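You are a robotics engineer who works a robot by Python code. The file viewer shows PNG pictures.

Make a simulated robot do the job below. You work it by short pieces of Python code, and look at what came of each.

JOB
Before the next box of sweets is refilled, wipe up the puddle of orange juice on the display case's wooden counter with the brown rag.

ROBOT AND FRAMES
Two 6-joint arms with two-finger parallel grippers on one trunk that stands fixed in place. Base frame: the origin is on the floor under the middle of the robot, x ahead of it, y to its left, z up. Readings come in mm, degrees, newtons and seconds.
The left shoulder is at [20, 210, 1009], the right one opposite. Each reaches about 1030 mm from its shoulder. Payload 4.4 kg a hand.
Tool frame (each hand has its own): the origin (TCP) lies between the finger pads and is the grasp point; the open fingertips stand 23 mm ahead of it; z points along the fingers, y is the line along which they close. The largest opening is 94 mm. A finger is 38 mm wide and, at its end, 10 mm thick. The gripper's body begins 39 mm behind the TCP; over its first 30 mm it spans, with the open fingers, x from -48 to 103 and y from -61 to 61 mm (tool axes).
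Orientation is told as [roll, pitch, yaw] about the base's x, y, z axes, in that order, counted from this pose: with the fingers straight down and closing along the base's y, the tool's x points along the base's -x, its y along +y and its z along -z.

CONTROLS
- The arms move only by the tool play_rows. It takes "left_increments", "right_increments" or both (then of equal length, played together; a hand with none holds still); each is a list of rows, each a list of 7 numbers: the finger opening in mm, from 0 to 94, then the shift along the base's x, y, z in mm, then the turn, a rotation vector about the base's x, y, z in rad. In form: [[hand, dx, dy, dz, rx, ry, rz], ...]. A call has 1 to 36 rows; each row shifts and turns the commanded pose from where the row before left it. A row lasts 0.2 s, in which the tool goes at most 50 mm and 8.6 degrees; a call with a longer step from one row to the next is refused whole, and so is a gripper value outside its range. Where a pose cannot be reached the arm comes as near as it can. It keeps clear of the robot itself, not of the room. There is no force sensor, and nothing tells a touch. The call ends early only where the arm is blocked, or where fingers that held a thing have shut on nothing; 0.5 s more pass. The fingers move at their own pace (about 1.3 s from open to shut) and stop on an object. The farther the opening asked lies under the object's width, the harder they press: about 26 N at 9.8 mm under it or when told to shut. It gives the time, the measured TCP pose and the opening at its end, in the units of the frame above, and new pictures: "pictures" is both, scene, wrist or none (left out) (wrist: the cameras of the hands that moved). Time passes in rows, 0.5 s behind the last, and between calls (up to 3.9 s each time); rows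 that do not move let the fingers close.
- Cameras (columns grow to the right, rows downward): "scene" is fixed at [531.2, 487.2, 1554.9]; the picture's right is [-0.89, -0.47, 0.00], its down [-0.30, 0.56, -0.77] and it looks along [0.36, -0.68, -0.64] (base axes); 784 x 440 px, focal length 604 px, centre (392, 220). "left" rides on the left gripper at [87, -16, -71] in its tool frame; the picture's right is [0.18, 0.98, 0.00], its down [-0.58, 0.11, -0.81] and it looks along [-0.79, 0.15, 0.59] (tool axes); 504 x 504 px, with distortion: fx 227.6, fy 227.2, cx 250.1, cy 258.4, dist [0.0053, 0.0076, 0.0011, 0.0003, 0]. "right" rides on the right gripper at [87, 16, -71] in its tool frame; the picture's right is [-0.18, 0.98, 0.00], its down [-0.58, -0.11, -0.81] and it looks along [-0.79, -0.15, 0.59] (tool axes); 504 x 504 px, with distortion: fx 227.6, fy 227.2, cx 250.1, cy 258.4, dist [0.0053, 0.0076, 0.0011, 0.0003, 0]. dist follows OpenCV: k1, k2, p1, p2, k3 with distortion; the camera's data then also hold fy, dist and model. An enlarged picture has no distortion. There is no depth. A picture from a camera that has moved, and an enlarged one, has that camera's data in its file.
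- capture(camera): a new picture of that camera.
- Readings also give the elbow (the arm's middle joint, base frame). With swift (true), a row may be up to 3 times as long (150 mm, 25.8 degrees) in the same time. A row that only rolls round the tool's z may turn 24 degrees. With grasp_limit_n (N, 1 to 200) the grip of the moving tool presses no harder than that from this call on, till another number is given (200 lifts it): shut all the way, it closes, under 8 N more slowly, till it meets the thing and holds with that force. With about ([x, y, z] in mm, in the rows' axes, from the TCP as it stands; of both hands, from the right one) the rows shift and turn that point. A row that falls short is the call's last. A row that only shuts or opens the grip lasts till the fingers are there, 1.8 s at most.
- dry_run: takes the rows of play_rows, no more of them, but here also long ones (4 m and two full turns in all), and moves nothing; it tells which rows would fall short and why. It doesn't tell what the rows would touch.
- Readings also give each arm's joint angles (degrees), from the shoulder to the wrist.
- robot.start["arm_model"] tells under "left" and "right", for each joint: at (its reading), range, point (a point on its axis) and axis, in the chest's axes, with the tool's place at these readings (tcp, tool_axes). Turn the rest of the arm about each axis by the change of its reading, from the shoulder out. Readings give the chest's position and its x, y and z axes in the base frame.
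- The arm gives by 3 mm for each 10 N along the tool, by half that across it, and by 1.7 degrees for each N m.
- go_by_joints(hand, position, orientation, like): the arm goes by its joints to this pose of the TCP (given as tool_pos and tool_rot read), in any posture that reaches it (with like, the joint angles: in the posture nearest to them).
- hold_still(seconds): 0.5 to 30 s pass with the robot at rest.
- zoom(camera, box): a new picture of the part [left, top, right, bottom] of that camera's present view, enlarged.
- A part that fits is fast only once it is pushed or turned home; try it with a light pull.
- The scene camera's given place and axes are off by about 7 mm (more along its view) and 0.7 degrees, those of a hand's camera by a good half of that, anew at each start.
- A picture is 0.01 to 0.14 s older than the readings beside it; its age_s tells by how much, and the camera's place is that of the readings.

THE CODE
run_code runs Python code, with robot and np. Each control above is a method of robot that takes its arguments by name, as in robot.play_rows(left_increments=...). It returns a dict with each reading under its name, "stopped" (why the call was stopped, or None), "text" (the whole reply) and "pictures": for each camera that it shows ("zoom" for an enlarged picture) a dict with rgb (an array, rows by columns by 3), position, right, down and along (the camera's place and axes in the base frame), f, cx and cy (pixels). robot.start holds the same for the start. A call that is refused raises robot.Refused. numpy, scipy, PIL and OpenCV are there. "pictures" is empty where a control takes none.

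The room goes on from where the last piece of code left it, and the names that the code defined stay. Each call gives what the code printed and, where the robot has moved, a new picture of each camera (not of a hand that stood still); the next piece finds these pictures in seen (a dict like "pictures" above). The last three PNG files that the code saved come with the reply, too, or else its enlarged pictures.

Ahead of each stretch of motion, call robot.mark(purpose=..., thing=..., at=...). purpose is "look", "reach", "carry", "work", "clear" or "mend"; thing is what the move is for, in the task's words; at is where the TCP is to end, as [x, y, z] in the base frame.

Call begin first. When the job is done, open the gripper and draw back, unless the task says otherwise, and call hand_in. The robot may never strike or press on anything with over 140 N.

Request:
begin()

```text
The code runs in /workdir/runs/start0.
t: 0.0
left_tool_pos: [570.0, 199.2, 1147.7]
left_tool_rot: [0.0, -0.1, 0.0]
left_grip_width: 94.3
left_joint angles: [-19.0, 20.9, 0.0, 99.1, -20.5, 68.0, 28.0]
left_elbow: [215.5, 292.7, 1427.5]
right_tool_pos: [650.5, -242.6, 1171.0]
right_tool_rot: [-0.1, 0.0, 0.0]
right_grip_width: 94.0
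right_joint angles: [-13.7, 29.0, 0.0, 80.3, -20.0, 76.5, 19.4]
right_elbow: [276.4, -284.8, 1396.2]
chest position: [-0.1, -0.0, 1009.4]
chest axes: [[1.0, 0.0, 0.0], [0.0, 1.0, 0.0], [0.0, 0.0, 1.0]]
at 0 s; pictures: scene, right, left
```

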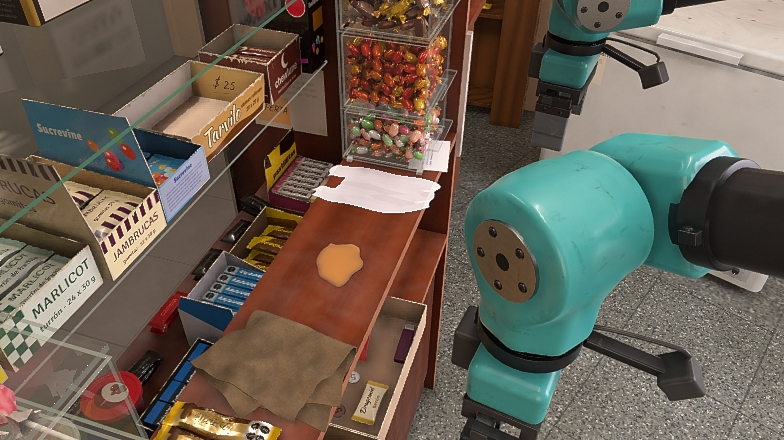

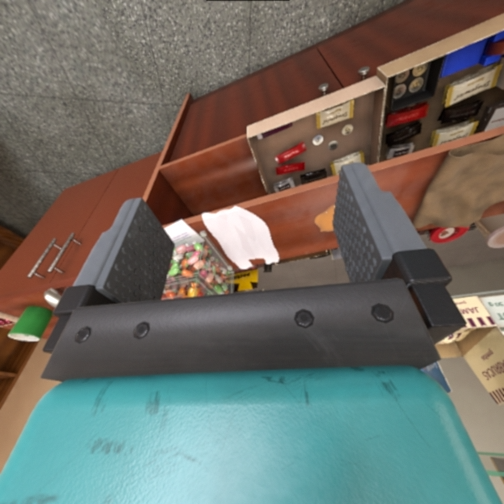

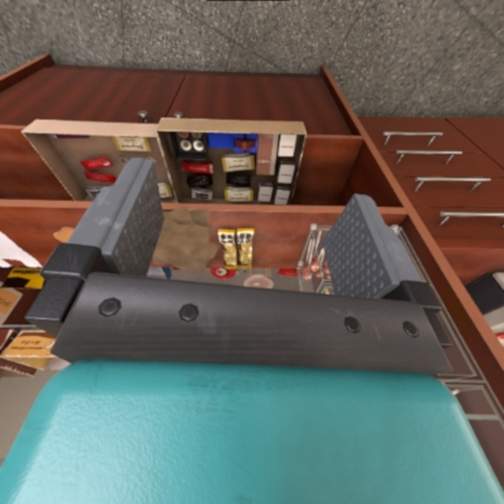

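```python
import pprint
print(robot.start.keys())
pprint.pprint(robot.start['arm_model'])
for k,v in robot.start['pictures'].items():
    print(k,{a:b for a,b in v.items() if a!='rgb'})
z1=robot.zoom(camera='scene',box=[170,280,390,440])
z2=robot.zoom(camera='scene',box=[270,150,470,300])
z3=robot.zoom(camera='scene',box=[100,100,500,440])
for z in (z1,z2,z3):
    print({a:(b if a!='rgb' else b.shape) for a,b in z['pictures']['zoom'].items()})
```

```text
dict_keys(['stopped', 'text', 't', 'left_tool_pos', 'left_tool_rot', 'left_grip_width', 'left_joint angles', 'left_elbow', 'right_tool_pos', 'right_tool_rot', 'right_grip_width', 'right_joint angles', 'right_elbow', 'chest position', 'chest axes', 'pictures', 'arm_model'])
{'left': {'at': [-18.95, 20.94, 0.0, 99.1, -20.46, 68.04, 28.02],
          'axis': [[0.0, 0.3429, 0.9394],
                   [0.3248, 0.8885, -0.3243],
                   [0.0, 0.0, 0.0],
                   [0.3248, 0.8885, -0.3243],
                   [-0.8188, 0.4358, 0.3738],
                   [0.4698, 0.8828, -0.0001],
                   [-0.0001, 0.0002, 1.0]],
          'point': [[20.0, 148.4, -167.7],
                    [20.0, 209.6, 0.0],
                    [67.4, 239.3, 128.7],
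                    [214.3, 291.7, 419.4],
                    [330.7, 246.0, 410.7],
                    [570.1, 198.6, 316.5],
                    [570.1, 198.5, 246.5]],
          'range': [[-129.0, 129.0],
                    [-84.0, 118.0],
                    [0.0, 0.0],
                    [2.0, 147.0],
                    [-164.0, 164.0],
                    [-115.0, 115.0],
                    [-172.0, 172.0]],
          'slides': [False, False, False, False, False, False, False],
          'tcp': [570.1, 198.5, 139.5],
          'tool_axes': [[-1.0, 0.0, -0.0001],
                        [0.0, 1.0, -0.0002],
                        [0.0001, -0.0002, -1.0]]},
 'right': {'at': [-13.66, 28.96, 0.0, 80.28, -20.04, 76.52, 19.36],
           'axis': [[0.0, 0.3429, -0.9394],
                    [-0.2361, 0.9128, 0.3332],
                    [0.0, 0.0, 0.0],
                    [-0.2361, 0.9128, 0.3332],
                    [0.9175, 0.3224, -0.2331],
                    [-0.3315, 0.9434, 0.0],
                    [-0.0001, 0.0, -1.0]],
           'point': [[20.0, -148.4, -167.7],
                     [20.0, -209.6, 0.0],
                     [86.0, -236.6, 120.8],
                     [274.9, -284.9, 386.9],
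                     [396.8, -257.0, 396.7],
                     [651.3, -242.4, 338.0],
                     [651.3, -242.4, 268.0]],
           'range': [[-129.0, 129.0],
                     [-84.0, 118.0],
                     [0.0, 0.0],
                     [2.0, 147.0],
                     [-164.0, 164.0],
                     [-115.0, 115.0],
                     [-172.0, 172.0]],
           'slides': [False, False, False, False, False, False, False],
           'tcp': [651.3, -242.4, 161.0],
           'tool_axes': [[-1.0, -0.0001, 0.0001],
                         [-0.0001, 1.0, 0.0],
                         [-0.0001, 0.0, -1.0]]}}
scene {'position': array([ 531.2,  487.2, 1554.9]), 'right': array([-0.8852, -0.4652,  0.    ]), 'down': array([-0.2964,  0.5639, -0.7708]), 'along': array([ 0.3586, -0.6823, -0.637 ]), 'f': 604.4, 'cx': 392.0, 'cy': 220.0, 'age_s': 0.029}
right {'position': array([ 565.5, -226.9, 1241.7]), 'right': array([ 1.842e-01,  9.829e-01, -7.000e-04]), 'down': array([ 0.5822, -0.1085,  0.8058]), 'along': array([ 0.7919, -0.1488, -0.5922]), 'f': 227.6, 'cx': 250.1, 'cy': 258.4, 'fy': 227.2, 'dist': array([0.0053, 0.0076, 0.0011, 0.0003, 0.    ]), 'model': 'radial', 'age_s': 0.045}
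left {'position': array([ 482.5,  182.7, 1220.9]), 'right': array([-1.867e-01,  9.824e-01,  8.000e-04]), 'down': array([0.5823, 0.1101, 0.8054]), 'along': array([ 0.7912,  0.1508, -0.5927]), 'f': 227.6, 'cx': 250.1, 'cy': 258.4, 'fy': 227.2, 'dist': array([0.0053, 0.0076, 0.0011, 0.0003, 0.    ]), 'model': 'radial', 'age_s': 0.025}
{'position': array([ 531.2,  487.2, 1554.9]), 'right': array([-0.8852, -0.4652,  0.    ]), 'down': array([-0.2964,  0.5639, -0.7708]), 'along': array([ 0.3586, -0.6823, -0.637 ]), 'f': 1662.2, 'cx': 700.0, 'cy': -165.0, 'age_s': 0.029, 'rgb': (440, 784, 3)}
{'position': array([ 531.2,  487.2, 1554.9]), 'right': array([-0.8852, -0.4652,  0.    ]), 'down': array([-0.2964,  0.5639, -0.7708]), 'along': array([ 0.3586, -0.6823, -0.637 ]), 'f': 1773.0, 'cx': 456.5, 'cy': 205.3, 'age_s': 0.029, 'rgb': (440, 784, 3)}
{'position': array([ 531.2,  487.2, 1554.9]), 'right': array([-0.8852, -0.4652,  0.    ]), 'down': array([-0.2964,  0.5639, -0.7708]), 'along': array([ 0.3586, -0.6823, -0.637 ]), 'f': 782.2, 'cx': 507.3, 'cy': 155.3, 'age_s': 0.029, 'rgb': (440, 784, 3)}
at 0 s; pictures: 002_zoom.png, 003_zoom.png, 004_zoom.png
```

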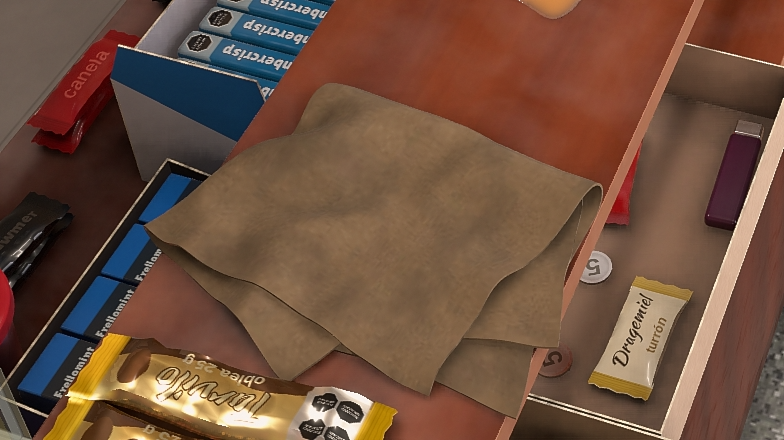

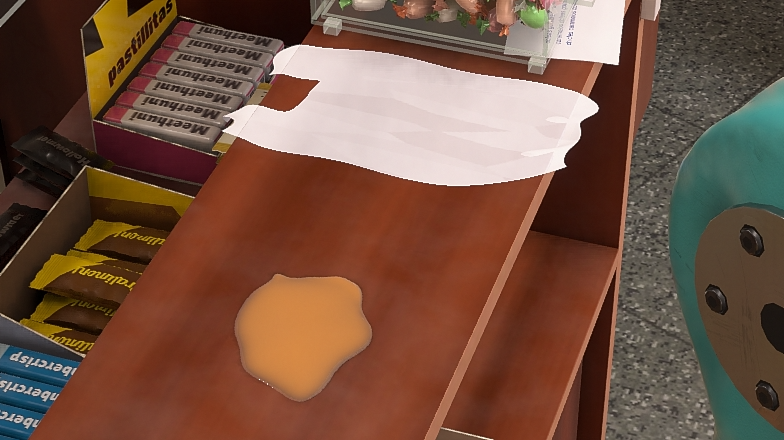

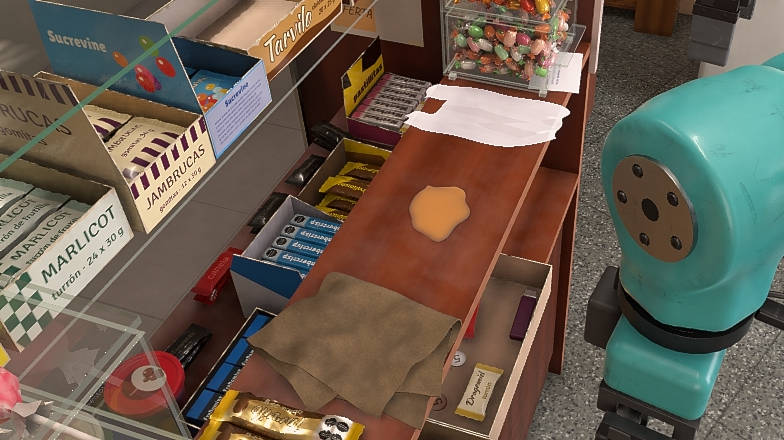

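```python
import cv2
from PIL import Image, ImageDraw
def ray(p,u,v):
    if 'dist' in p and p.get('dist') is not None:
        K=np.array([[p['f'],0,p['cx']],[0,p.get('fy',p['f']),p['cy']],[0,0,1]])
        x,y=cv2.undistortPoints(np.array([[[u,v]]],float),K,np.array(p['dist'],float))[0,0]
    else:
        x=(u-p['cx'])/p['f'];y=(v-p['cy'])/p.get('fy',p['f'])
    d=np.array(p['right'])*x+np.array(p['down'])*y+np.array(p['along'])
    return np.array(p['position'],float),d/np.linalg.norm(d)
def onz(p,u,v,z):
    o,d=ray(p,u,v);return o+d*(z-o[2])/d[2]
def proj(p,P):
    q=np.array(P,float)-p['position'];z=q@p['along'];x=q@p['right']/z;y=q@p['down']/z
    if p.get('dist') is not None:
        k1,k2,p1,p2,k3=p['dist'];r=x*x+y*y;s=1+k1*r+k2*r*r+k3*r**3
        x,y=x*s+2*p1*x*y+p2*(r+2*x*x),y*s+p1*(r+2*y*y)+2*p2*x*y
    return np.array([p['cx']+p['f']*x,p['cy']+p.get('fy',p['f'])*y])
def tri(obs):
    A=np.zeros((3,3));b=np.zeros(3);rs=[ray(*o) for o in obs]
    for o,d in rs:
        M=np.eye(3)-np.outer(d,d);A+=M;b+=M@o
    P=np.linalg.solve(A,b)
    return P.round(1),[round(float(np.linalg.norm(np.cross(P-o,d))),1) for o,d in rs]
S0=robot.start['pictures']['scene'];L0=robot.start['pictures']['left'];R0=robot.start['pictures']['right']
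Z1,Z2,Z3=[z['pictures']['zoom'] for z in (z1,z2,z3)]
ZL1=robot.zoom(camera='left',box=[145,180,275,310])['pictures']['zoom']
ZR1=robot.zoom(camera='right',box=[160,150,350,340])['pictures']['zoom']
ZR2=robot.zoom(camera='right',box=[370,120,504,254])['pictures']['zoom']
for z in (ZL1,ZR1,ZR2): print({a:(b if a!='rgb' else b.shape) for a,b in z.items()})
```

```text
{'position': array([ 482.5,  182.7, 1220.9]), 'right': array([-1.867e-01,  9.824e-01,  8.000e-04]), 'down': array([0.5823, 0.1101, 0.8054]), 'along': array([ 0.7912,  0.1508, -0.5927]), 'f': 881.2, 'cx': 406.9, 'cy': 304.1, 'age_s': 0.025, 'rgb': (504, 504, 3)}
{'position': array([ 565.5, -226.9, 1241.7]), 'right': array([ 1.842e-01,  9.829e-01, -7.000e-04]), 'down': array([ 0.5822, -0.1085,  0.8058]), 'along': array([ 0.7919, -0.1488, -0.5922]), 'f': 603.2, 'cx': 239.1, 'cy': 287.6, 'age_s': 0.045, 'rgb': (504, 504, 3)}
{'position': array([ 565.5, -226.9, 1241.7]), 'right': array([ 1.842e-01,  9.829e-01, -7.000e-04]), 'down': array([ 0.5822, -0.1085,  0.8058]), 'along': array([ 0.7919, -0.1488, -0.5922]), 'f': 858.3, 'cx': -443.1, 'cy': 520.6, 'age_s': 0.045, 'rgb': (504, 504, 3)}
at 0 s; pictures: 005_zoom.png, 006_zoom.png, 007_zoom.png
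```

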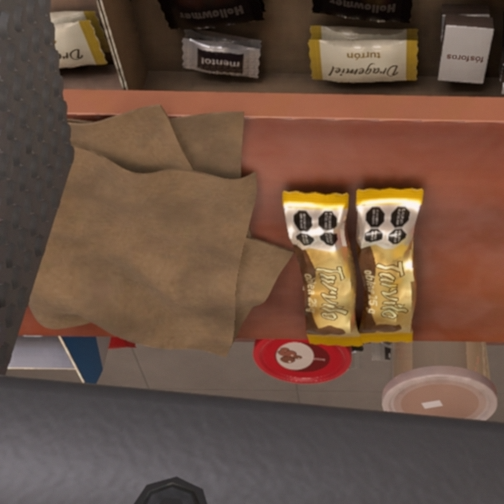

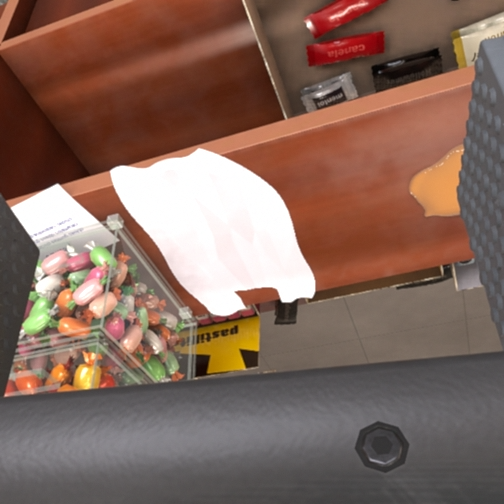

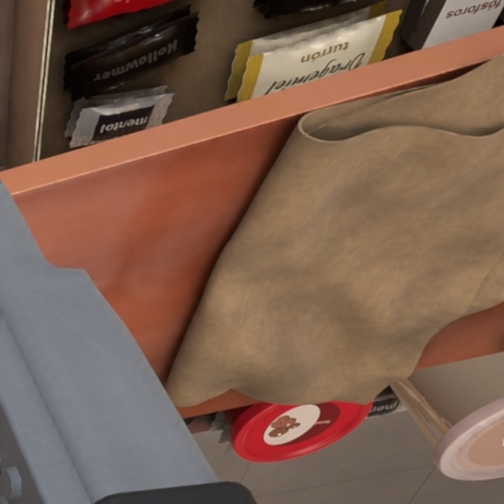

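```python
pairs={'A':((517,418),(244,112)),'B':((560,346),(162,105)),'C':((430,396),(257,173)),'D':((283,379),(293,252)),'E':((145,226),(228,357)),'candy1':((397,410),(283,191)),'candy2':((108,334),(308,344))}
for k,(a,b) in pairs.items(): print(k,tri([(Z1,*a),(ZL1,*b)]))
print('puddle tip',tri([(Z2,275,274),(ZR1,426,216)]))
print('bag1',tri([(Z2,320,82),(ZR1,236,292)]))
print('bag2',tri([(Z2,565,167),(ZR1,200,148)]))
print('foot',tri([(Z2,537,66),(ZR1,115,222)]))
print('paper',tri([(Z2,619,64),(ZR1,57,184)]))
print('fold',tri([(Z1,601,187),(ZR2,300,125)]))
```

```text
A (array([797.6, 159.3, 872.1]), [2.0, 2.0])
B (array([799.5, 118.5, 873.2]), [2.3, 2.3])
C (array([838.6, 168.6, 873.6]), [2.6, 2.6])
D (array([903.2, 193.5, 874. ]), [2.1, 2.1])
E (array([1014. ,  159.5,  882.9]), [3.8, 3.8])
candy1 (array([845.6, 183.6, 878.1]), [2.4, 2.4])
candy2 (array([988.4, 213.5, 881.4]), [4.6, 4.6])
puddle tip (array([ 977.8, -137.3,  876.5]), [1.1, 1.1])
bag1 (array([1060.6, -322.1,  871.3]), [4.6, 4.6])
bag2 (array([ 877.4, -317.5,  864.7]), [0.4, 0.4])
foot (array([ 944. , -412.7,  864.6]), [3.5, 3.5])
paper (array([ 899.3, -451.1,  855.4]), [2.2, 2.2])
fold (array([816.3,  45.9, 892.8]), [3.1, 3.1])
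at 0 s; pictures: none, as the robot has not moved
```

```python
def ortho(p,z,xr=(700,1150),yr=(-500,350),s=1.2,grid=50):
    xs=np.arange(xr[1],xr[0],-1/s);ys=np.arange(yr[1],yr[0],-1/s)
    Y,X=np.meshgrid(ys,xs);P=np.stack([X,Y,np.full_like(X,z)],-1)
    uv=proj(p,P.reshape(-1,3));mx=uv[0].reshape(X.shape).astype('f4');my=uv[1].reshape(X.shape).astype('f4')
    im=Image.fromarray(cv2.remap(np.ascontiguousarray(p['rgb']),mx,my,cv2.INTER_CUBIC));d=ImageDraw.Draw(im,'RGBA')
    for x in range(int(np.ceil(xr[0]/grid))*grid,xr[1],grid):
        d.line([(0,(xr[1]-x)*s),(im.width,(xr[1]-x)*s)],fill=(0,255,255,70));d.text((2,(xr[1]-x)*s),str(x),fill=(0,255,0))
    for y in range(int(np.ceil(yr[0]/grid))*grid,yr[1],grid):
        d.line([((yr[1]-y)*s,0),((yr[1]-y)*s,im.height)],fill=(0,255,255,70));d.text(((yr[1]-y)*s,2),str(y),fill=(0,255,0))
    return im
ortho(Z3,870).save('o1.png')
ortho(Z1,875,(750,1100),(-50,250),2.5).save('o2.png')
Image.fromarray(S0['rgb']).resize((1568,880),Image.LANCZOS).save('s.png')
for uv in [(497,440),(697,0)]: print('near',onz(Z1,*uv,870))
for uv in [(105,333),(333,0)]: print('far',onz(Z1,*uv,870))
for uv in [(425,440),(592,66)]: print('near',onz(Z2,*uv,870))
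for uv in [(22,440),(310,30)]: print('far',onz(Z2,*uv,870))
for uv in [(70,113),(504,123)]: print('nearL',onz(ZL1,*uv,870))
for uv in [(20,335),(504,343)]: print('farL',onz(ZL1,*uv,870))
for uv in [(222,151),(470,84)]: print('nearR',onz(ZR1,*uv,870))
for uv in [(315,292),(472,259)]: print('farR',onz(ZR1,*uv,870))
```

```text
near [799.0420457  173.51454853 870.        ]
near [ 848.71002126 -113.20030628  870.        ]
far [994.14500902 213.51015641 870.        ]
far [1034.78330462  -15.41303626  870.        ]
near [841.74567253 -68.28378632 870.        ]
near [ 904.56174248 -418.35977425  870.        ]
far [1028.2119516   29.7100151  870.       ]
far [1094.28462152 -367.24978853  870.        ]
nearL [819.0616819   69.03441335 870.        ]
nearL [783.79302669 292.12818608 870.        ]
farL [1037.66305476   10.81141257  870.        ]
farL [984.12305516 348.94225396 870.        ]
nearR [ 879.70428353 -299.87783417  870.        ]
nearR [ 851.82521133 -113.35500351  870.        ]
farR [1084.83425218 -243.32589177  870.        ]
farR [1057.86727992  -87.8980815   870.        ]
at 0 s; pictures: o1.png, o2.png, s.png
```

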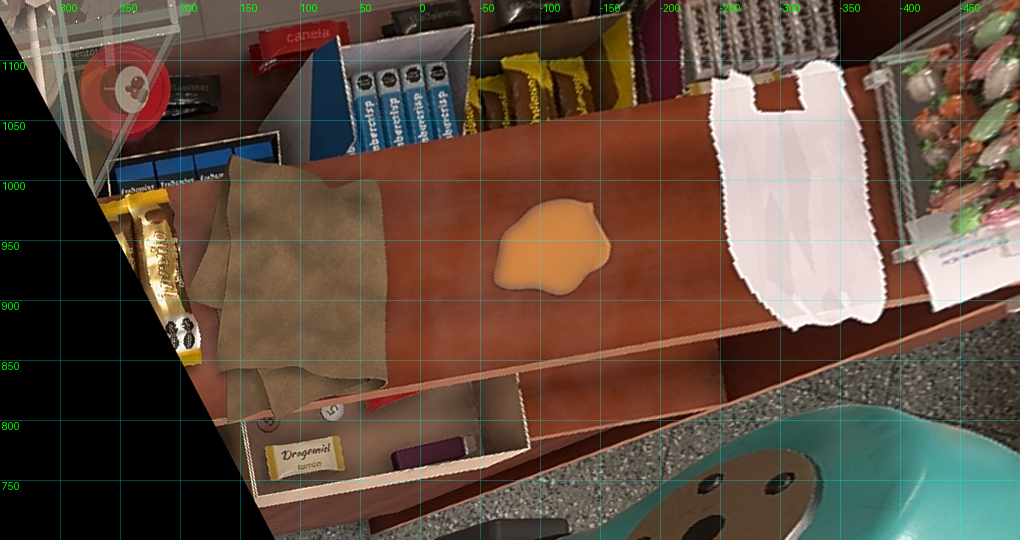

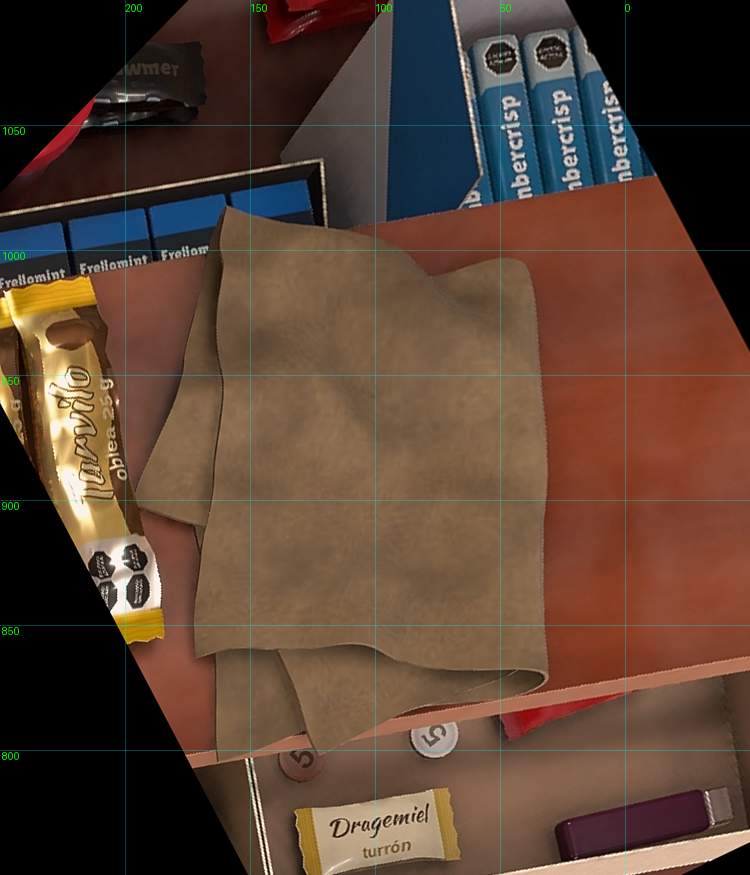

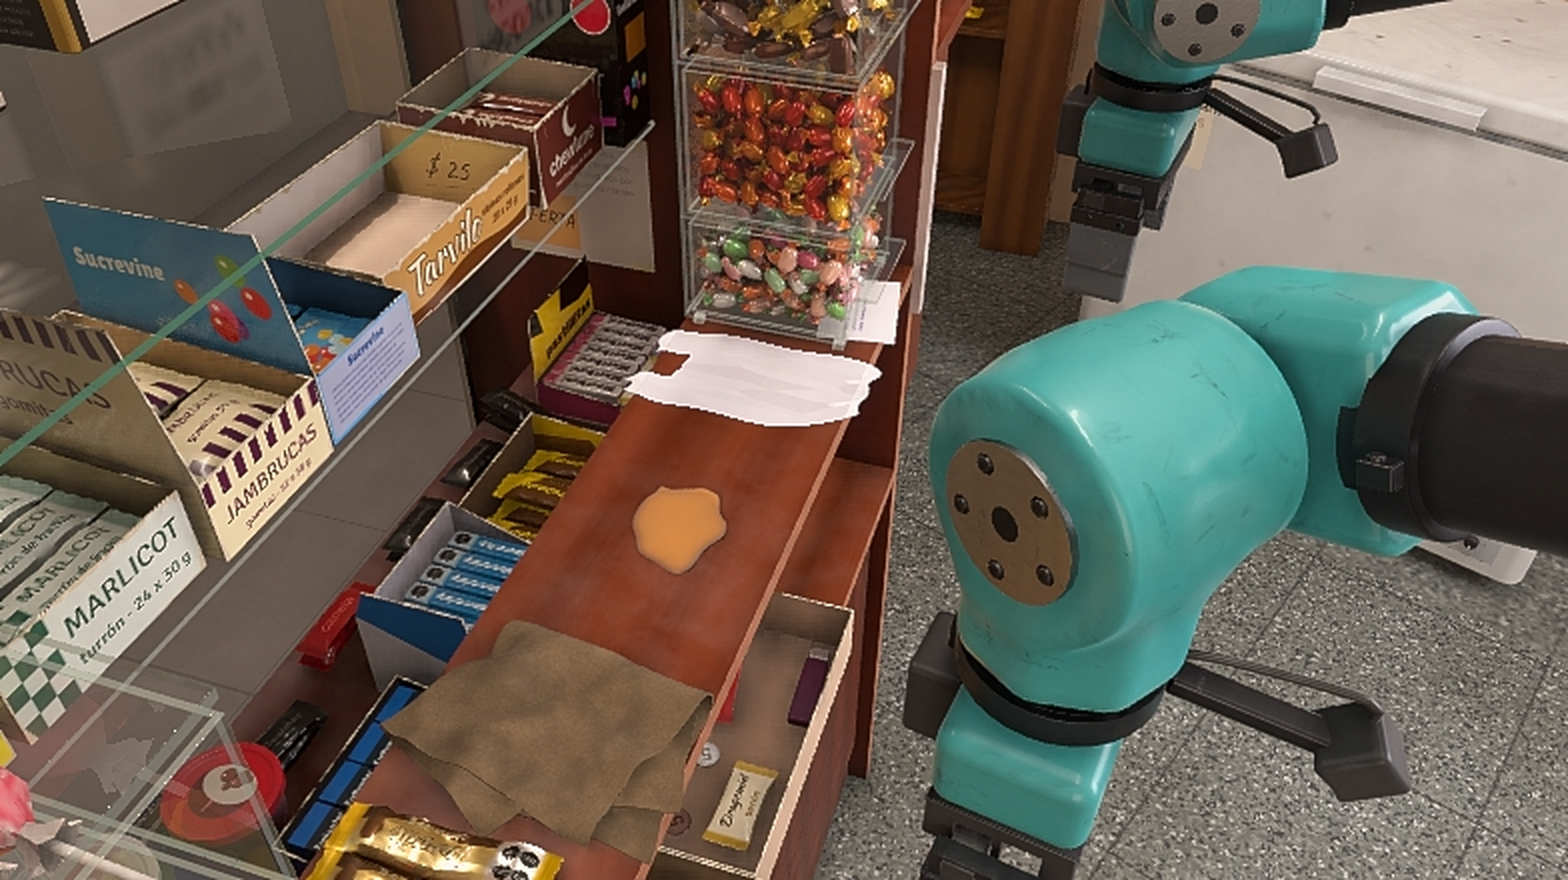

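```python
ZR3=robot.zoom(camera='right',box=[284,284,504,504])['pictures']['zoom']
ZL3=robot.zoom(camera='left',box=[0,250,200,450])['pictures']['zoom']
Z4=robot.zoom(camera='scene',box=[500,20,690,160])['pictures']['zoom']
from scipy.spatial.transform import Rotation as Rot
from scipy.optimize import least_squares
AM=robot.start['arm_model'];CH=np.array(robot.start['chest position'])
def fk(h,q):
    m=AM[h];R=np.eye(3);t=np.zeros(3);pts=[]
    for i in range(7):
        a=np.array(m['axis'][i]);p=np.array(m['point'][i]);pts.append(R@p+t+CH)
        if np.linalg.norm(a)<.5: continue
        Ri=Rot.from_rotvec(a/np.linalg.norm(a)*np.radians(q[i]-m['at'][i])).as_matrix()
        t=R@(p-Ri@p)+t;R=R@Ri
    return R@np.array(m['tcp'])+t+CH,R@np.array(m['tool_axes']).T,pts
B=np.diag([-1.,1,-1])
def Rrpy(r): return Rot.from_euler('xyz',r,degrees=True).as_matrix()@B
def Rt(th,yaw,roll=0): return Rot.from_euler('yz',[-th,yaw],degrees=True).as_matrix()@B@Rot.from_euler('z',roll,degrees=True).as_matrix()
def ik(h,P,R,q0):
    idx=[0,1,3,4,5,6];rg=np.array(AM[h]['range'])[idx]
    def f(x):
        q=np.zeros(7);q[idx]=x;p,r,_=fk(h,q)
        return np.r_[p-P,200*Rot.from_matrix(r@R.T).as_rotvec()]
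    s=least_squares(f,np.clip(np.array(q0,float)[idx],rg[:,0]+.1,rg[:,1]-.1),bounds=(rg[:,0],rg[:,1]));q=np.zeros(7);q[idx]=s.x
    return q.round(1),round(float(np.linalg.norm(s.fun)),1)
for P in [(912,90,900),(945,-110,900),(980,-110,900),(955,-170,900)]:
  for th in (30,35,40,45,50):
    q,e=ik('right',np.array(P),Rt(th,10),AM['right']['at']);print(P,th,q,e,fk('right',q)[2][3].round())
```

```text
(912, 90, 900) 30 [-23.5  88.6   0.   17.1 -29.1  53.9  21.2] 4.0 [ 450.  -24. 1046.]
(912, 90, 900) 35 [-23.1  81.6   0.   35.  -37.2  40.7  30.8] 0.0 [ 451.  -46. 1098.]
(912, 90, 900) 40 [-22.4  77.7   0.   46.7 -49.7  30.5  43.4] 0.0 [ 450.  -63. 1126.]
(912, 90, 900) 45 [-20.9  75.2   0.   55.4 -68.9  23.2  61.9] 0.0 [ 452.  -82. 1141.]
(912, 90, 900) 50 [-18.7  73.8   0.   60.9 -93.5  19.4  84.8] 0.0 [ 456. -102. 1146.]
(945, -110, 900) 30 [-10.8  78.3   0.   28.9 -24.2  47.7   8. ] 0.0 [ 478. -146. 1091.]
(945, -110, 900) 35 [-10.4  73.5   0.   41.6 -29.5  35.6  13.9] 0.0 [ 472. -164. 1126.]
(945, -110, 900) 40 [ -9.8  70.6   0.   50.5 -37.7  25.5  22.2] 0.0 [ 468. -177. 1145.]
(945, -110, 900) 45 [ -8.4  68.4   0.   58.9 -55.8  16.   39.7] 0.0 [ 465. -194. 1158.]
(945, -110, 900) 50 [ -4.6  66.9   0.   65.4 -97.8   9.   79.2] 0.0 [ 465. -226. 1159.]
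(980, -110, 900) 30 [-10.5  84.4   0.   16.1 -23.2  49.9   5. ] 23.3 [ 481. -131. 1043.]
(980, -110, 900) 35 [-10.3  84.6   0.   16.1 -23.2  46.3   5. ] 13.0 [ 482. -132. 1041.]
(980, -110, 900) 40 [-10.   84.9   0.   16.2 -23.1  42.6   4.8] 2.9 [ 482. -133. 1038.]
(980, -110, 900) 45 [ -9.5  78.2   0.   33.9 -30.7  28.1  13.5] 0.0 [ 480. -156. 1088.]
(980, -110, 900) 50 [ -8.4  74.6   0.   45.6 -46.7  16.3  29.4] 0.0 [ 477. -175. 1112.]
(955, -170, 900) 30 [ -7.1  82.6   0.   15.3 -19.6  54.8  -0.8] 1.1 [ 485. -162. 1048.]
(955, -170, 900) 35 [ -6.7  74.3   0.   35.6 -23.8  38.7   5. ] 0.0 [ 478. -189. 1110.]
(955, -170, 900) 40 [ -6.2  71.    0.   45.1 -28.7  28.   10.3] 0.0 [ 473. -202. 1133.]
(955, -170, 900) 45 [ -5.5  68.7   0.   53.1 -38.6  18.   20. ] 0.0 [ 468. -214. 1148.]
(955, -170, 900) 50 [ -2.2  66.6   0.   62.8 -77.9   7.3  57.6] 0.0 [ 465. -244. 1154.]
at 0 s; pictures: 008_zoom.png, 009_zoom.png, 010_zoom.png
```

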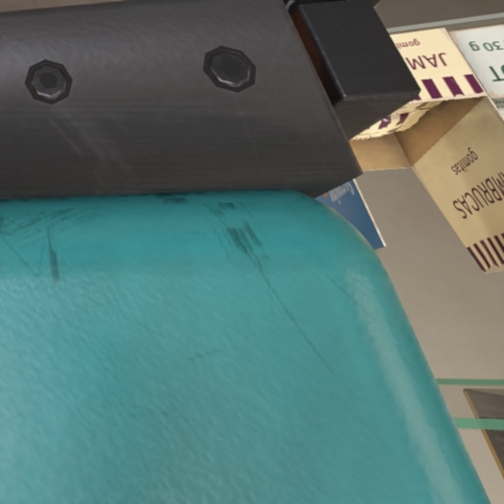

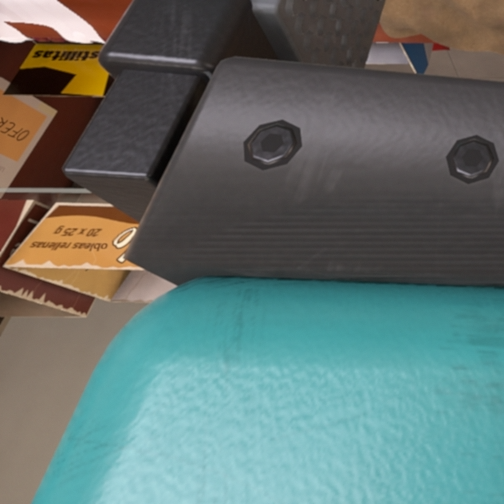

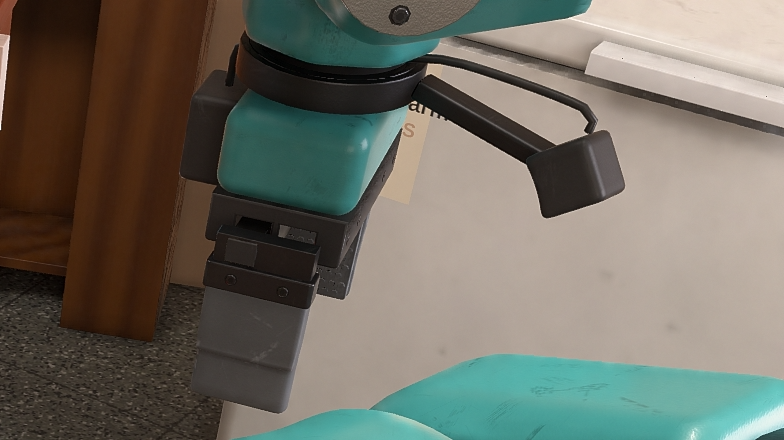

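```python
def plane(p,a,b):
    o,d1=ray(p,*a);_,d2=ray(p,*b);n=np.cross(d1,d2);return o,n/np.linalg.norm(n)
def hit(pl,p,u,v):
    o,d=ray(p,u,v);return (o+d*((pl[0]-o)@pl[1])/(d@pl[1])).round()
pl=plane(S0,(326.5,62),(100,291))
print('shelf',hit(pl,ZR3,440,22),hit(pl,ZL3,40,191))
pl=plane(S0,(0,228),(298,0))
print('top',hit(pl,ZR3,480,424),hit(pl,ZR3,480,382))
# camera housing corners, in plane y = -227
tcp=np.array(robot.start['right_tool_pos'])
for uv in [(527,158),(544,217),(607,198),(625,188),(609,131)]:
    print(uv,hit((np.array([0,-215,0.]),np.array([0,1.,0])),Z4,*uv)-tcp)
for uv in [(191,396),(288,412),(204,287),(309,308)]:
    print('finger',uv,hit((np.array([0,-242.6+57,0.]),np.array([0,1.,0])),Z4,*uv)-tcp)
print(proj(Z4,R0['position']),proj(Z4,tcp+[19,57,-23]),proj(Z4,tcp+[-19,57,-23]))
Z5=robot.zoom(camera='scene',box=[580,310,730,420])['pictures']['zoom']
Z6=robot.zoom(camera='scene',box=[270,325,400,435])['pictures']['zoom']
Z7=robot.zoom(camera='right',box=[60,100,460,400])['pictures']['zoom']
print(proj(Z5,L0['position']))
```

```text
shelf [1104.  176. 1002.] [1173. -306. 1007.]
top [ 978.  -13. 1280.] [ 996.    6. 1264.]
(527, 158) [-69.5  27.6  74. ]
(544, 217) [-80.5  27.6  53. ]
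(607, 198) [-99.5  27.6  65. ]
(625, 188) [-104.5   27.6   70. ]
(609, 131) [-93.5  27.6  90. ]
finger (191, 396) [ 30.5  56.6 -41. ]
finger (288, 412) [ -9.5  56.6 -37. ]
finger (204, 287) [32.5 56.6  9. ]
finger (309, 308) [-8.5 56.6 11. ]
[574.2687243  162.71574514] [225.46900778 364.50309367] [318.71301115 388.10103506]
[448.33417749 240.91495579]
at 0 s; pictures: 011_zoom.png, 012_zoom.png, 013_zoom.png
```

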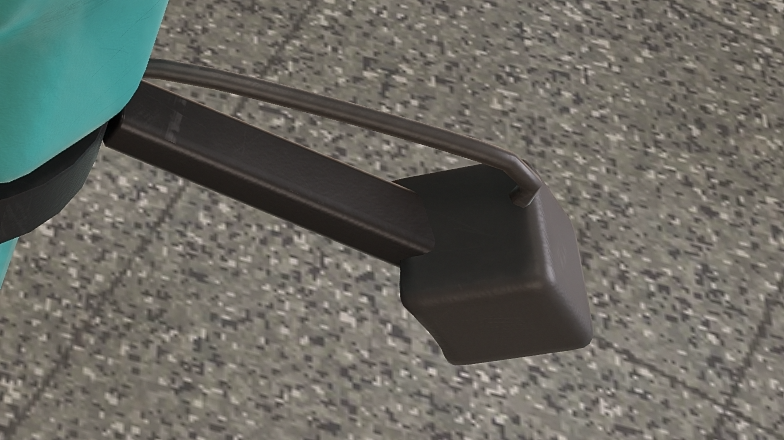

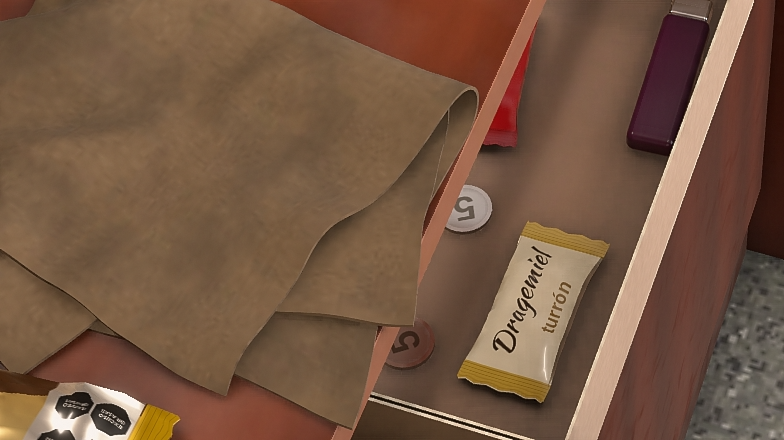

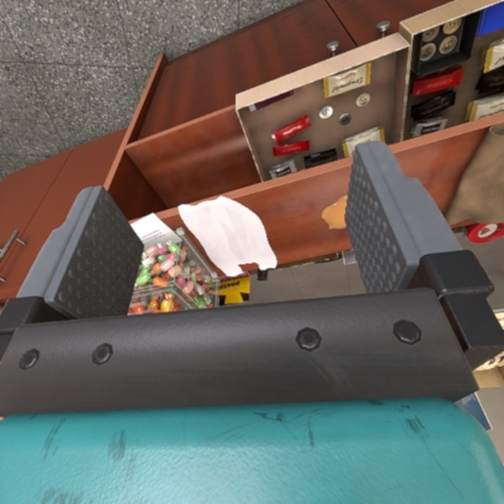

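```python
cmdP=np.array(robot.start['right_tool_pos'],float);cmdR=Rrpy(robot.start['right_tool_rot']);cmdG=94.
from math import comb
def plan(ctrl,R1=None,g1=None,n=10,P0=None,R0_=None,g0=None):
    P0=cmdP if P0 is None else np.array(P0,float);Ra=cmdR if R0_ is None else R0_;g0=cmdG if g0 is None else g0
    R1=Ra if R1 is None else R1;g1=g0 if g1 is None else g1
    C=np.array([P0]+list(ctrl),float);m=len(C)-1;u=np.linspace(0,1,400)
    path=sum(comb(m,i)*np.outer(u**i*(1-u)**(m-i),C[i]) for i in range(m+1))
    L=np.r_[0,np.cumsum(np.linalg.norm(np.diff(path,axis=0),axis=1))]
    t=np.linspace(0,1,n+1);s=3*t*t-2*t**3
    pts=np.stack([np.interp(s*L[-1],L,path[:,k]) for k in range(3)],1)
    rv=Rot.from_matrix(R1@Ra.T).as_rotvec()
    return [[float(g1),*map(float,pts[i+1]-pts[i]),*map(float,rv*(s[i+1]-s[i]))] for i in range(n)]
def play(rows,**k):
    global cmdP,cmdR,cmdG
    r=robot.play_rows(right_increments=rows,**k)
    for w in rows:
        cmdP=cmdP+np.array(w[1:4]);cmdR=Rot.from_rotvec(w[4:7]).as_matrix()@cmdR;cmdG=w[0]
    print('stopped',r['stopped'],'t',r['t'],'cmd',cmdP.round(1),'meas',r['right_tool_pos'],r['right_tool_rot'],'grip',r['right_grip_width'],r['right_joint angles'])
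    return r
RG=Rt(35,10)
rows=plan([(880,70,1060),(908,90,945)],RG,70,17)
print(robot.dry_run(right_increments=rows+[[70,0,0,-50,0,0,0],[70,45,-260,0,0,0,0]])['text'])
print(max(np.linalg.norm(w[1:4]) for w in rows))
```

```text
every row is in reach
43.24611680082717
at 0 s; pictures: scene
```

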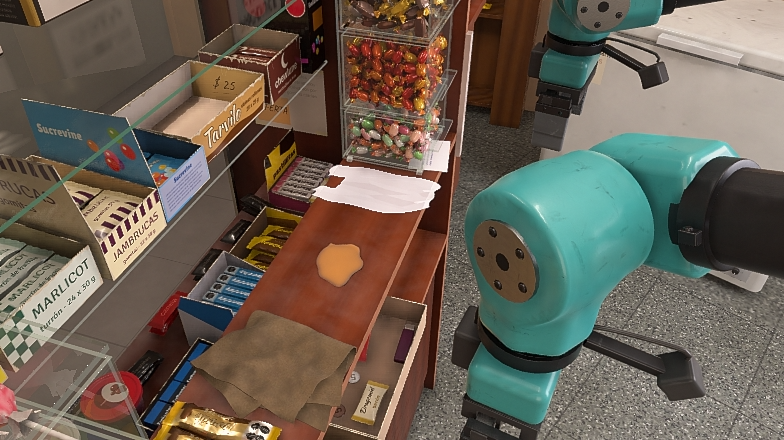

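```python
robot.mark(purpose='reach',thing='brown rag',at=[908,90,945])
r=play(rows)
```

```text
stopped None t 3.9 cmd [908.  90. 945.] meas [908.8, 90.8, 944.9] [0.2, -35.0, 9.6] grip 70.0 [-24.3, 78.9, 0.0, 34.2, -35.1, 44.1, 29.0]
at 4 s; pictures: scene, right
```

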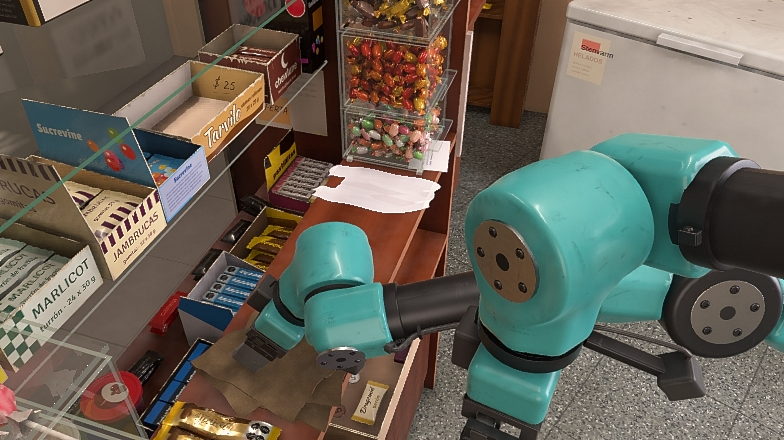

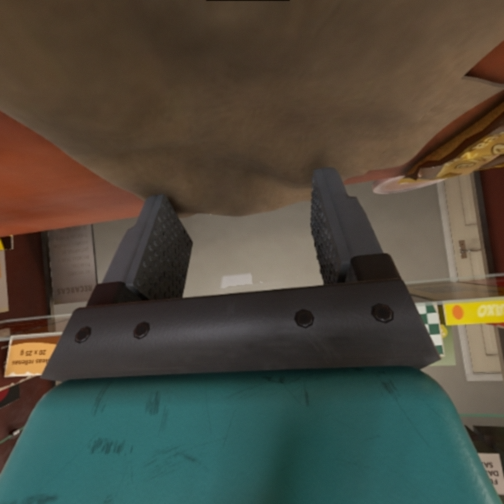

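```python
R1=seen['right'];S1=seen['scene']
print({a:b for a,b in R1.items() if a!='rgb'})
Za=robot.zoom(camera='right',box=[354,50,504,200])['pictures']['zoom']
Zb=robot.zoom(camera='right',box=[0,100,170,270])['pictures']['zoom']
Zc=robot.zoom(camera='scene',box=[170,280,390,440])['pictures']['zoom']
tcp=np.array(r['right_tool_pos']);Rm=Rrpy(r['right_tool_rot'])
for c in [(19,35,23),(19,45,23),(-19,35,23),(-19,45,23),(19,-35,23),(19,-45,23),(-19,-35,23)]:
    P=tcp+Rm@np.array(c);print(c,P.round(1),proj(R1,P).round(),proj(Zc,P).round())
for z in (865,870,875): print(z,[onz(R1,*uv,z).round() for uv in [(0,236),(138,217),(0,110),(130,193),(465,76),(380,168)]])
```

```text
{'position': array([796.1,  86.9, 953.4]), 'right': array([-0.0186,  0.9938,  0.1097]), 'down': array([ 0.0363, -0.1089,  0.9934]), 'along': array([ 0.9992,  0.0226, -0.0341]), 'f': 227.6, 'cx': 250.1, 'cy': 258.4, 'fy': 227.2, 'dist': array([0.0053, 0.0076, 0.0011, 0.0003, 0.    ]), 'model': 'radial', 'age_s': 0.018}
(19, 35, 23) [900.5 125.  915.3] [318. 177.] [365. 214.]
(19, 45, 23) [898.9 134.8 915.3] [340. 173.] [356. 230.]
(-19, 35, 23) [931.2 130.2 937.1] [315. 232.] [300. 168.]
(-19, 45, 23) [929.5 140.  937.1] [332. 230.] [289. 184.]
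(19, -35, 23) [912.4  56.  915.1] [178. 199.] [429. 107.]
(19, -45, 23) [914.   46.1 915. ] [160. 202.] [437.  92.]
(-19, -35, 23) [943.   61.2 936.9] [203. 246.] [368.  63.]
865 [array([1155., -281.,  865.]), array([1125.,  -60.,  865.]), array([908., -23., 865.]), array([1030.,  -23.,  865.]), array([914., 214., 865.]), array([1031.,  239.,  865.])]
870 [array([1134., -260.,  870.]), array([1107.,  -51.,  870.]), array([902., -16., 870.]), array([1017.,  -17.,  870.]), array([907., 207., 870.]), array([1018.,  231.,  870.])]
875 [array([1114., -239.,  875.]), array([1088.,  -43.,  875.]), array([895., -10., 875.]), array([1003.,  -11.,  875.]), array([901., 199., 875.]), array([1005.,  222.,  875.])]
at 4 s; pictures: 018_zoom.png, 019_zoom.png, 020_zoom.png
```

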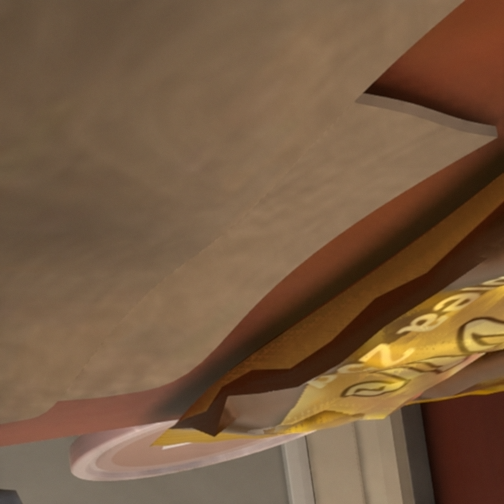

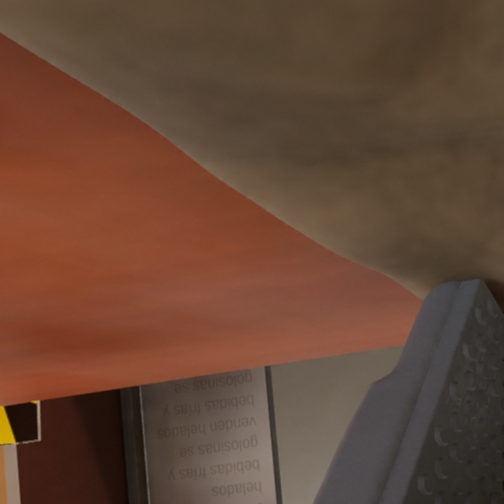

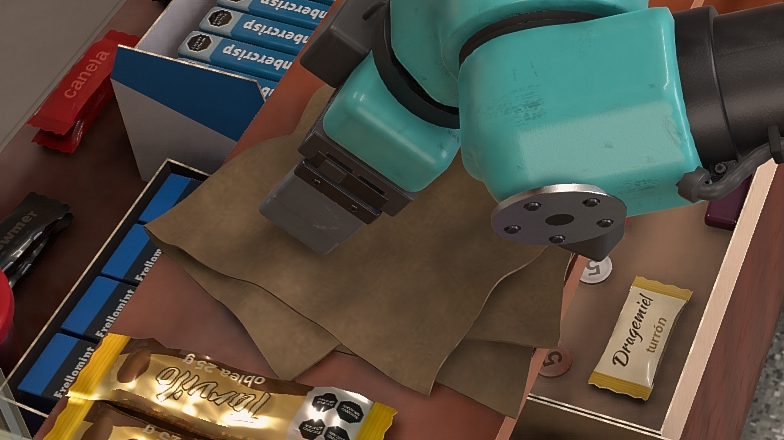

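```python
st=robot.start
TR0=(np.array(st['right_tool_pos']),Rrpy(st['right_tool_rot']));TL0=(np.array(st['left_tool_pos']),Rrpy(st['left_tool_rot']));TR1=(tcp,Rm)
def W(T,c): return T[0]+T[1]@np.array(c,float)
def corr(p,e):
    M=np.stack([p['right'],p['down'],p['along']],1);M2=M@Rot.from_rotvec(np.radians(e[3:])).as_matrix()
    q=dict(p);q['position']=p['position']+M@e[:3];q['right'],q['down'],q['along']=M2.T;return q
known=[(0,Zc,W(TR1,(19,45,23)),(325,256),3),(0,Zc,W(TR1,(-19,45,23)),(258,210),3),
(0,Z4,W(TR0,(-19,57,23)),(190,397),4),(0,Z4,W(TR0,(19,57,23)),(287,416),4)]
for c,uv in [((19,35,23),(314,168)),((19,-35,23),(165,193)),((-19,-35,23),(193,241)),((-19,35,23),(310,226))]: known.append((2,R1,W(TR1,c),uv,2))
for c,uv in [((19,47,23),(342,164)),((19,-47,23),(140,197)),((-19,-47,23),(175,244)),((-19,47,23),(333,223))]: known.append((2,R0,W(TR0,c),uv,2))
for c,uv in [((19,47,23),(356,193)),((19,-47,23),(153,158)),((-19,47,23),(322,240)),((-19,-47,23),(164,218))]: known.append((1,L0,W(TL0,c),uv,2))
F={k:[(0,Z1,a,2),(1,ZL1,b,2)] for k,(a,b) in pairs.items()}
F['D'].append((2,Za,(497,133),4));F['E'].append((2,Za,(58,402),4));F['candy2'].append((2,Za,(152,443),5))
F['tip']=[(0,Z2,(275,274),2),(2,ZR1,(426,216),2)]
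F['bag2']=[(0,Z2,(565,167),2),(2,ZR1,(200,148),2)]
F['foot']=[(0,Z2,(537,66),4),(2,ZR1,(115,222),3)]
F['paper']=[(0,Z2,(619,64),2),(2,ZR1,(57,184),2)]
lines=[(0,0,Z1,(497,440)),(0,0,Z1,(694,0)),(1,0,Z1,(105,333)),(1,0,Z1,(333,0)),(0,0,Z2,(425,440)),(0,0,Z2,(592,66)),(1,0,Z2,(22,440)),(1,0,Z2,(310,30)),
(0,1,ZL1,(70,113)),(0,1,ZL1,(504,123)),(1,1,ZL1,(20,335)),(1,1,ZL1,(504,343)),(0,2,ZR1,(222,151)),(0,2,ZR1,(470,84)),(1,2,ZR1,(315,292)),(1,2,ZR1,(472,259)),(0,2,ZR2,(12,195)),(0,2,ZR2,(295,115)),(1,2,ZR2,(185,418)),(1,2,ZR2,(500,351)),(1,2,Zb,(0,403)),(1,2,Zb,(408,343)),(1,2,Za,(0,446))]
keys=list(F)
def res(x):
    E=x[:18].reshape(3,6);out=list((E/np.array([[5,5,8,.5,.5,.5],[3,3,4,.3,.3,.3],[3,3,4,.3,.3,.3]])).ravel())
    for c,p,P,uv,s in known: out+=list((proj(corr(p,E[c]),P)-uv)/s)
    for i,k in enumerate(keys):
        for c,p,uv,s in F[k]: out+=list((proj(corr(p,E[c]),x[22+3*i:25+3*i])-uv)/s)
    z,sl,a0,a1=x[18:22]
    for w,c,p,uv in lines:
        q=corr(p,E[c]);a=(a0,a1)[w];u1=proj(q,[a-100*sl,-100,z]);u2=proj(q,[a+100*sl,100,z]);d=(u2-u1)/np.linalg.norm(u2-u1);e=np.array(uv)-u1
        out.append((d[0]*e[1]-d[1]*e[0])/2)
    return np.array(out)
x0=np.r_[np.zeros(18),875,-.17,830,1030,np.concatenate([tri([(p,*uv) for c,p,uv,s in F[k]])[0] for k in keys])]
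s=least_squares(res,x0,loss='soft_l1');x=s.x;E=x[:18].reshape(3,6)
np.set_printoptions(suppress=True,precision=2,linewidth=150)
print(E,x[18:22],np.sqrt(np.diag(np.linalg.inv(s.jac.T@s.jac)))[18:22])
for i,k in enumerate(keys): print(k,x[22+3*i:25+3*i])
print(s.fun.round(1))
ZT=x[18]
ortho(corr(Z3,E[0]),ZT).save('o1.png');ortho(corr(Z1,E[0]),ZT+10,(750,1100),(-50,250),2.5).save('o2.png')
```

```text
[[ 0.19 -2.23  0.03  0.61  0.91 -0.17]
 [-1.66  1.89  9.11 -0.23 -0.01 -0.38]
 [ 3.35  1.16  6.13 -0.06  0.26 -0.07]] [ 899.69   -0.17  812.55 1005.67] [0.8  0.   1.02 1.67]
A [779.12 159.89 903.58]
B [779.33 122.81 907.31]
C [819.08 168.04 902.77]
D [882.21 190.71 900.31]
E [986.56 160.36 907.84]
candy1 [826.54 181.85 905.74]
candy2 [966.16 209.09 904.64]
tip [ 957.35 -139.01  899.17]
bag2 [ 853.72 -304.6   899.74]
foot [ 912.72 -389.57  903.93]
paper [ 867.64 -420.55  900.71]
[  0.   -0.4   0.    1.2   1.8  -0.3  -0.6   0.6   2.3  -0.8  -0.   -1.3   1.1   0.4   1.5  -0.2   0.9  -0.2   0.2  -0.7   0.2  -0.8   0.8  -1.
  -0.3   0.2  -0.2   0.6   0.4  -0.    0.9   0.9   0.4   1.2   0.1  -1.7   0.2  -1.7   0.   -0.4  -0.3   0.2  -0.4  -0.5   0.7  -0.6  -0.5   0.7
   0.1   1.1  -0.   -0.    0.   -0.    0.    0.6  -0.5   0.4  -0.   -0.    0.   -0.    0.1   0.9  -0.6   0.5  -0.    0.    0.2   3.1   1.   -0.2
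 -38.4  25.5   0.    0.   -0.    0.   -0.2  -1.4   0.3  -0.2   0.4  -0.6  -0.   -0.1   0.   -0.1  -0.   -0.    0.   -0.1  -0.1  -0.2   0.   -0.2
  -0.   -0.1   0.   -0.1  -0.9  -0.1  -0.3   0.6  -0.7   0.1   1.7  -0.2   0.2   0.7  -0.3  -0.3  -1.3   0.3   0.3   0.1   0.5   0.6  -0.2  -1.1
  -0.6   0.3   0. ]
at 4 s; pictures: o1.png, o2.png
```

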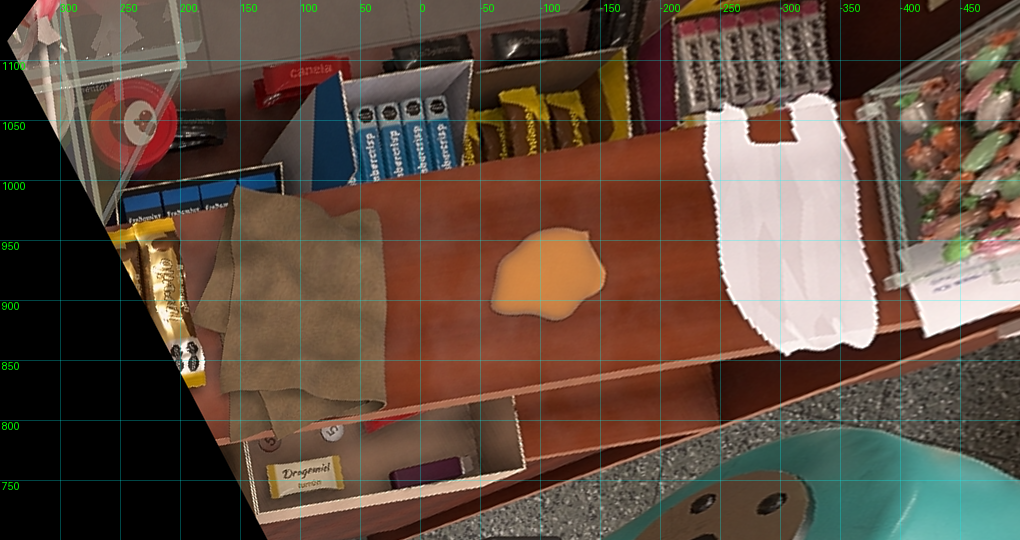

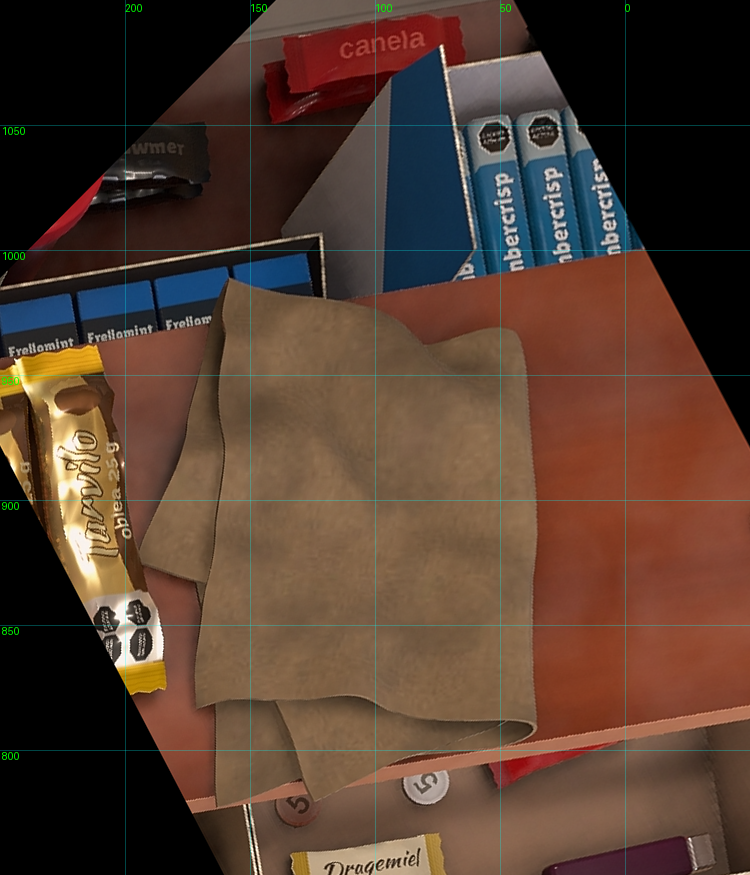

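```python
robot.mark(purpose='reach',thing='brown rag',at=[897,90,932])
RG=Rt(31,10)
r=play(plan([(898,90,944),(897,90,932)],RG,70,4))
Zc=robot.zoom(camera='scene',box=[170,280,390,440])['pictures']['zoom']
```

```text
stopped None t 4.9 cmd [897.  90. 932.] meas [898.1, 90.1, 931.7] [0.0, -31.4, 10.0] grip 70.0 [-24.4, 79.2, 0.0, 34.3, -33.2, 47.1, 27.8]
at 5 s; pictures: scene, right, 022_zoom.png
```

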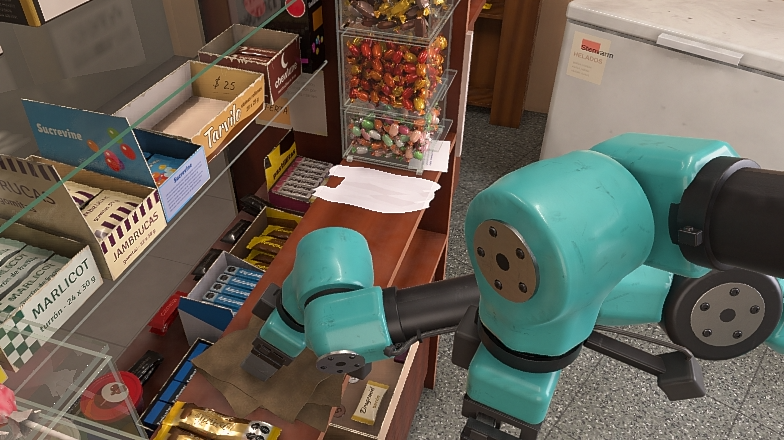

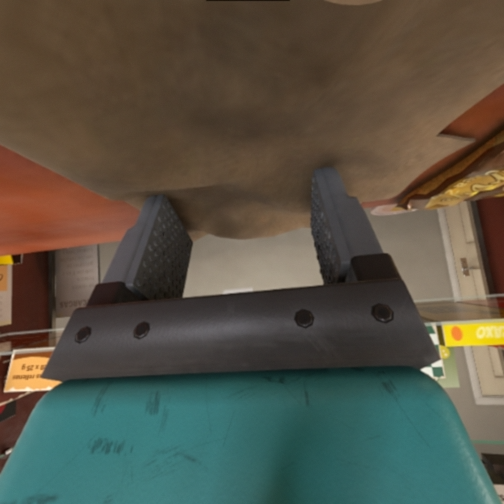

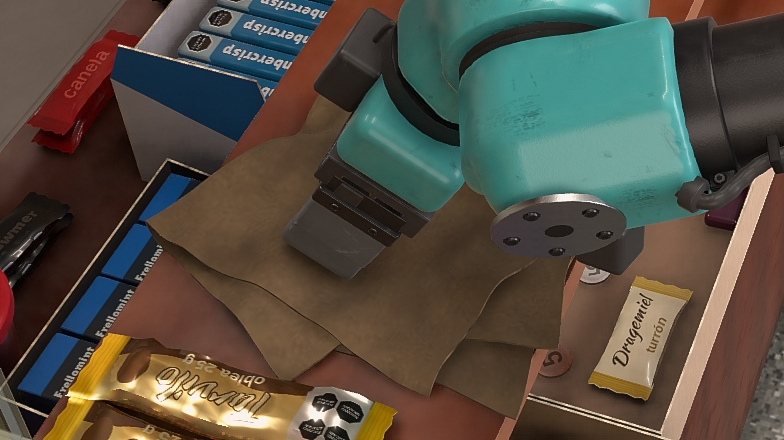

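```python
robot.mark(purpose='reach',thing='brown rag',at=[897,90,927])
r=play([[70,0,0,-2.5,0,0,0]]*2)
Zc=robot.zoom(camera='scene',box=[170,280,390,440])['pictures']['zoom']
```

```text
stopped None t 5.4 cmd [897.  90. 927.] meas [898.1, 89.8, 931.5] [0.0, -31.5, 10.0] grip 70.0 [-24.4, 79.0, 0.0, 34.8, -33.5, 46.8, 28.0]
at 5 s; pictures: scene, 025_zoom.png
```

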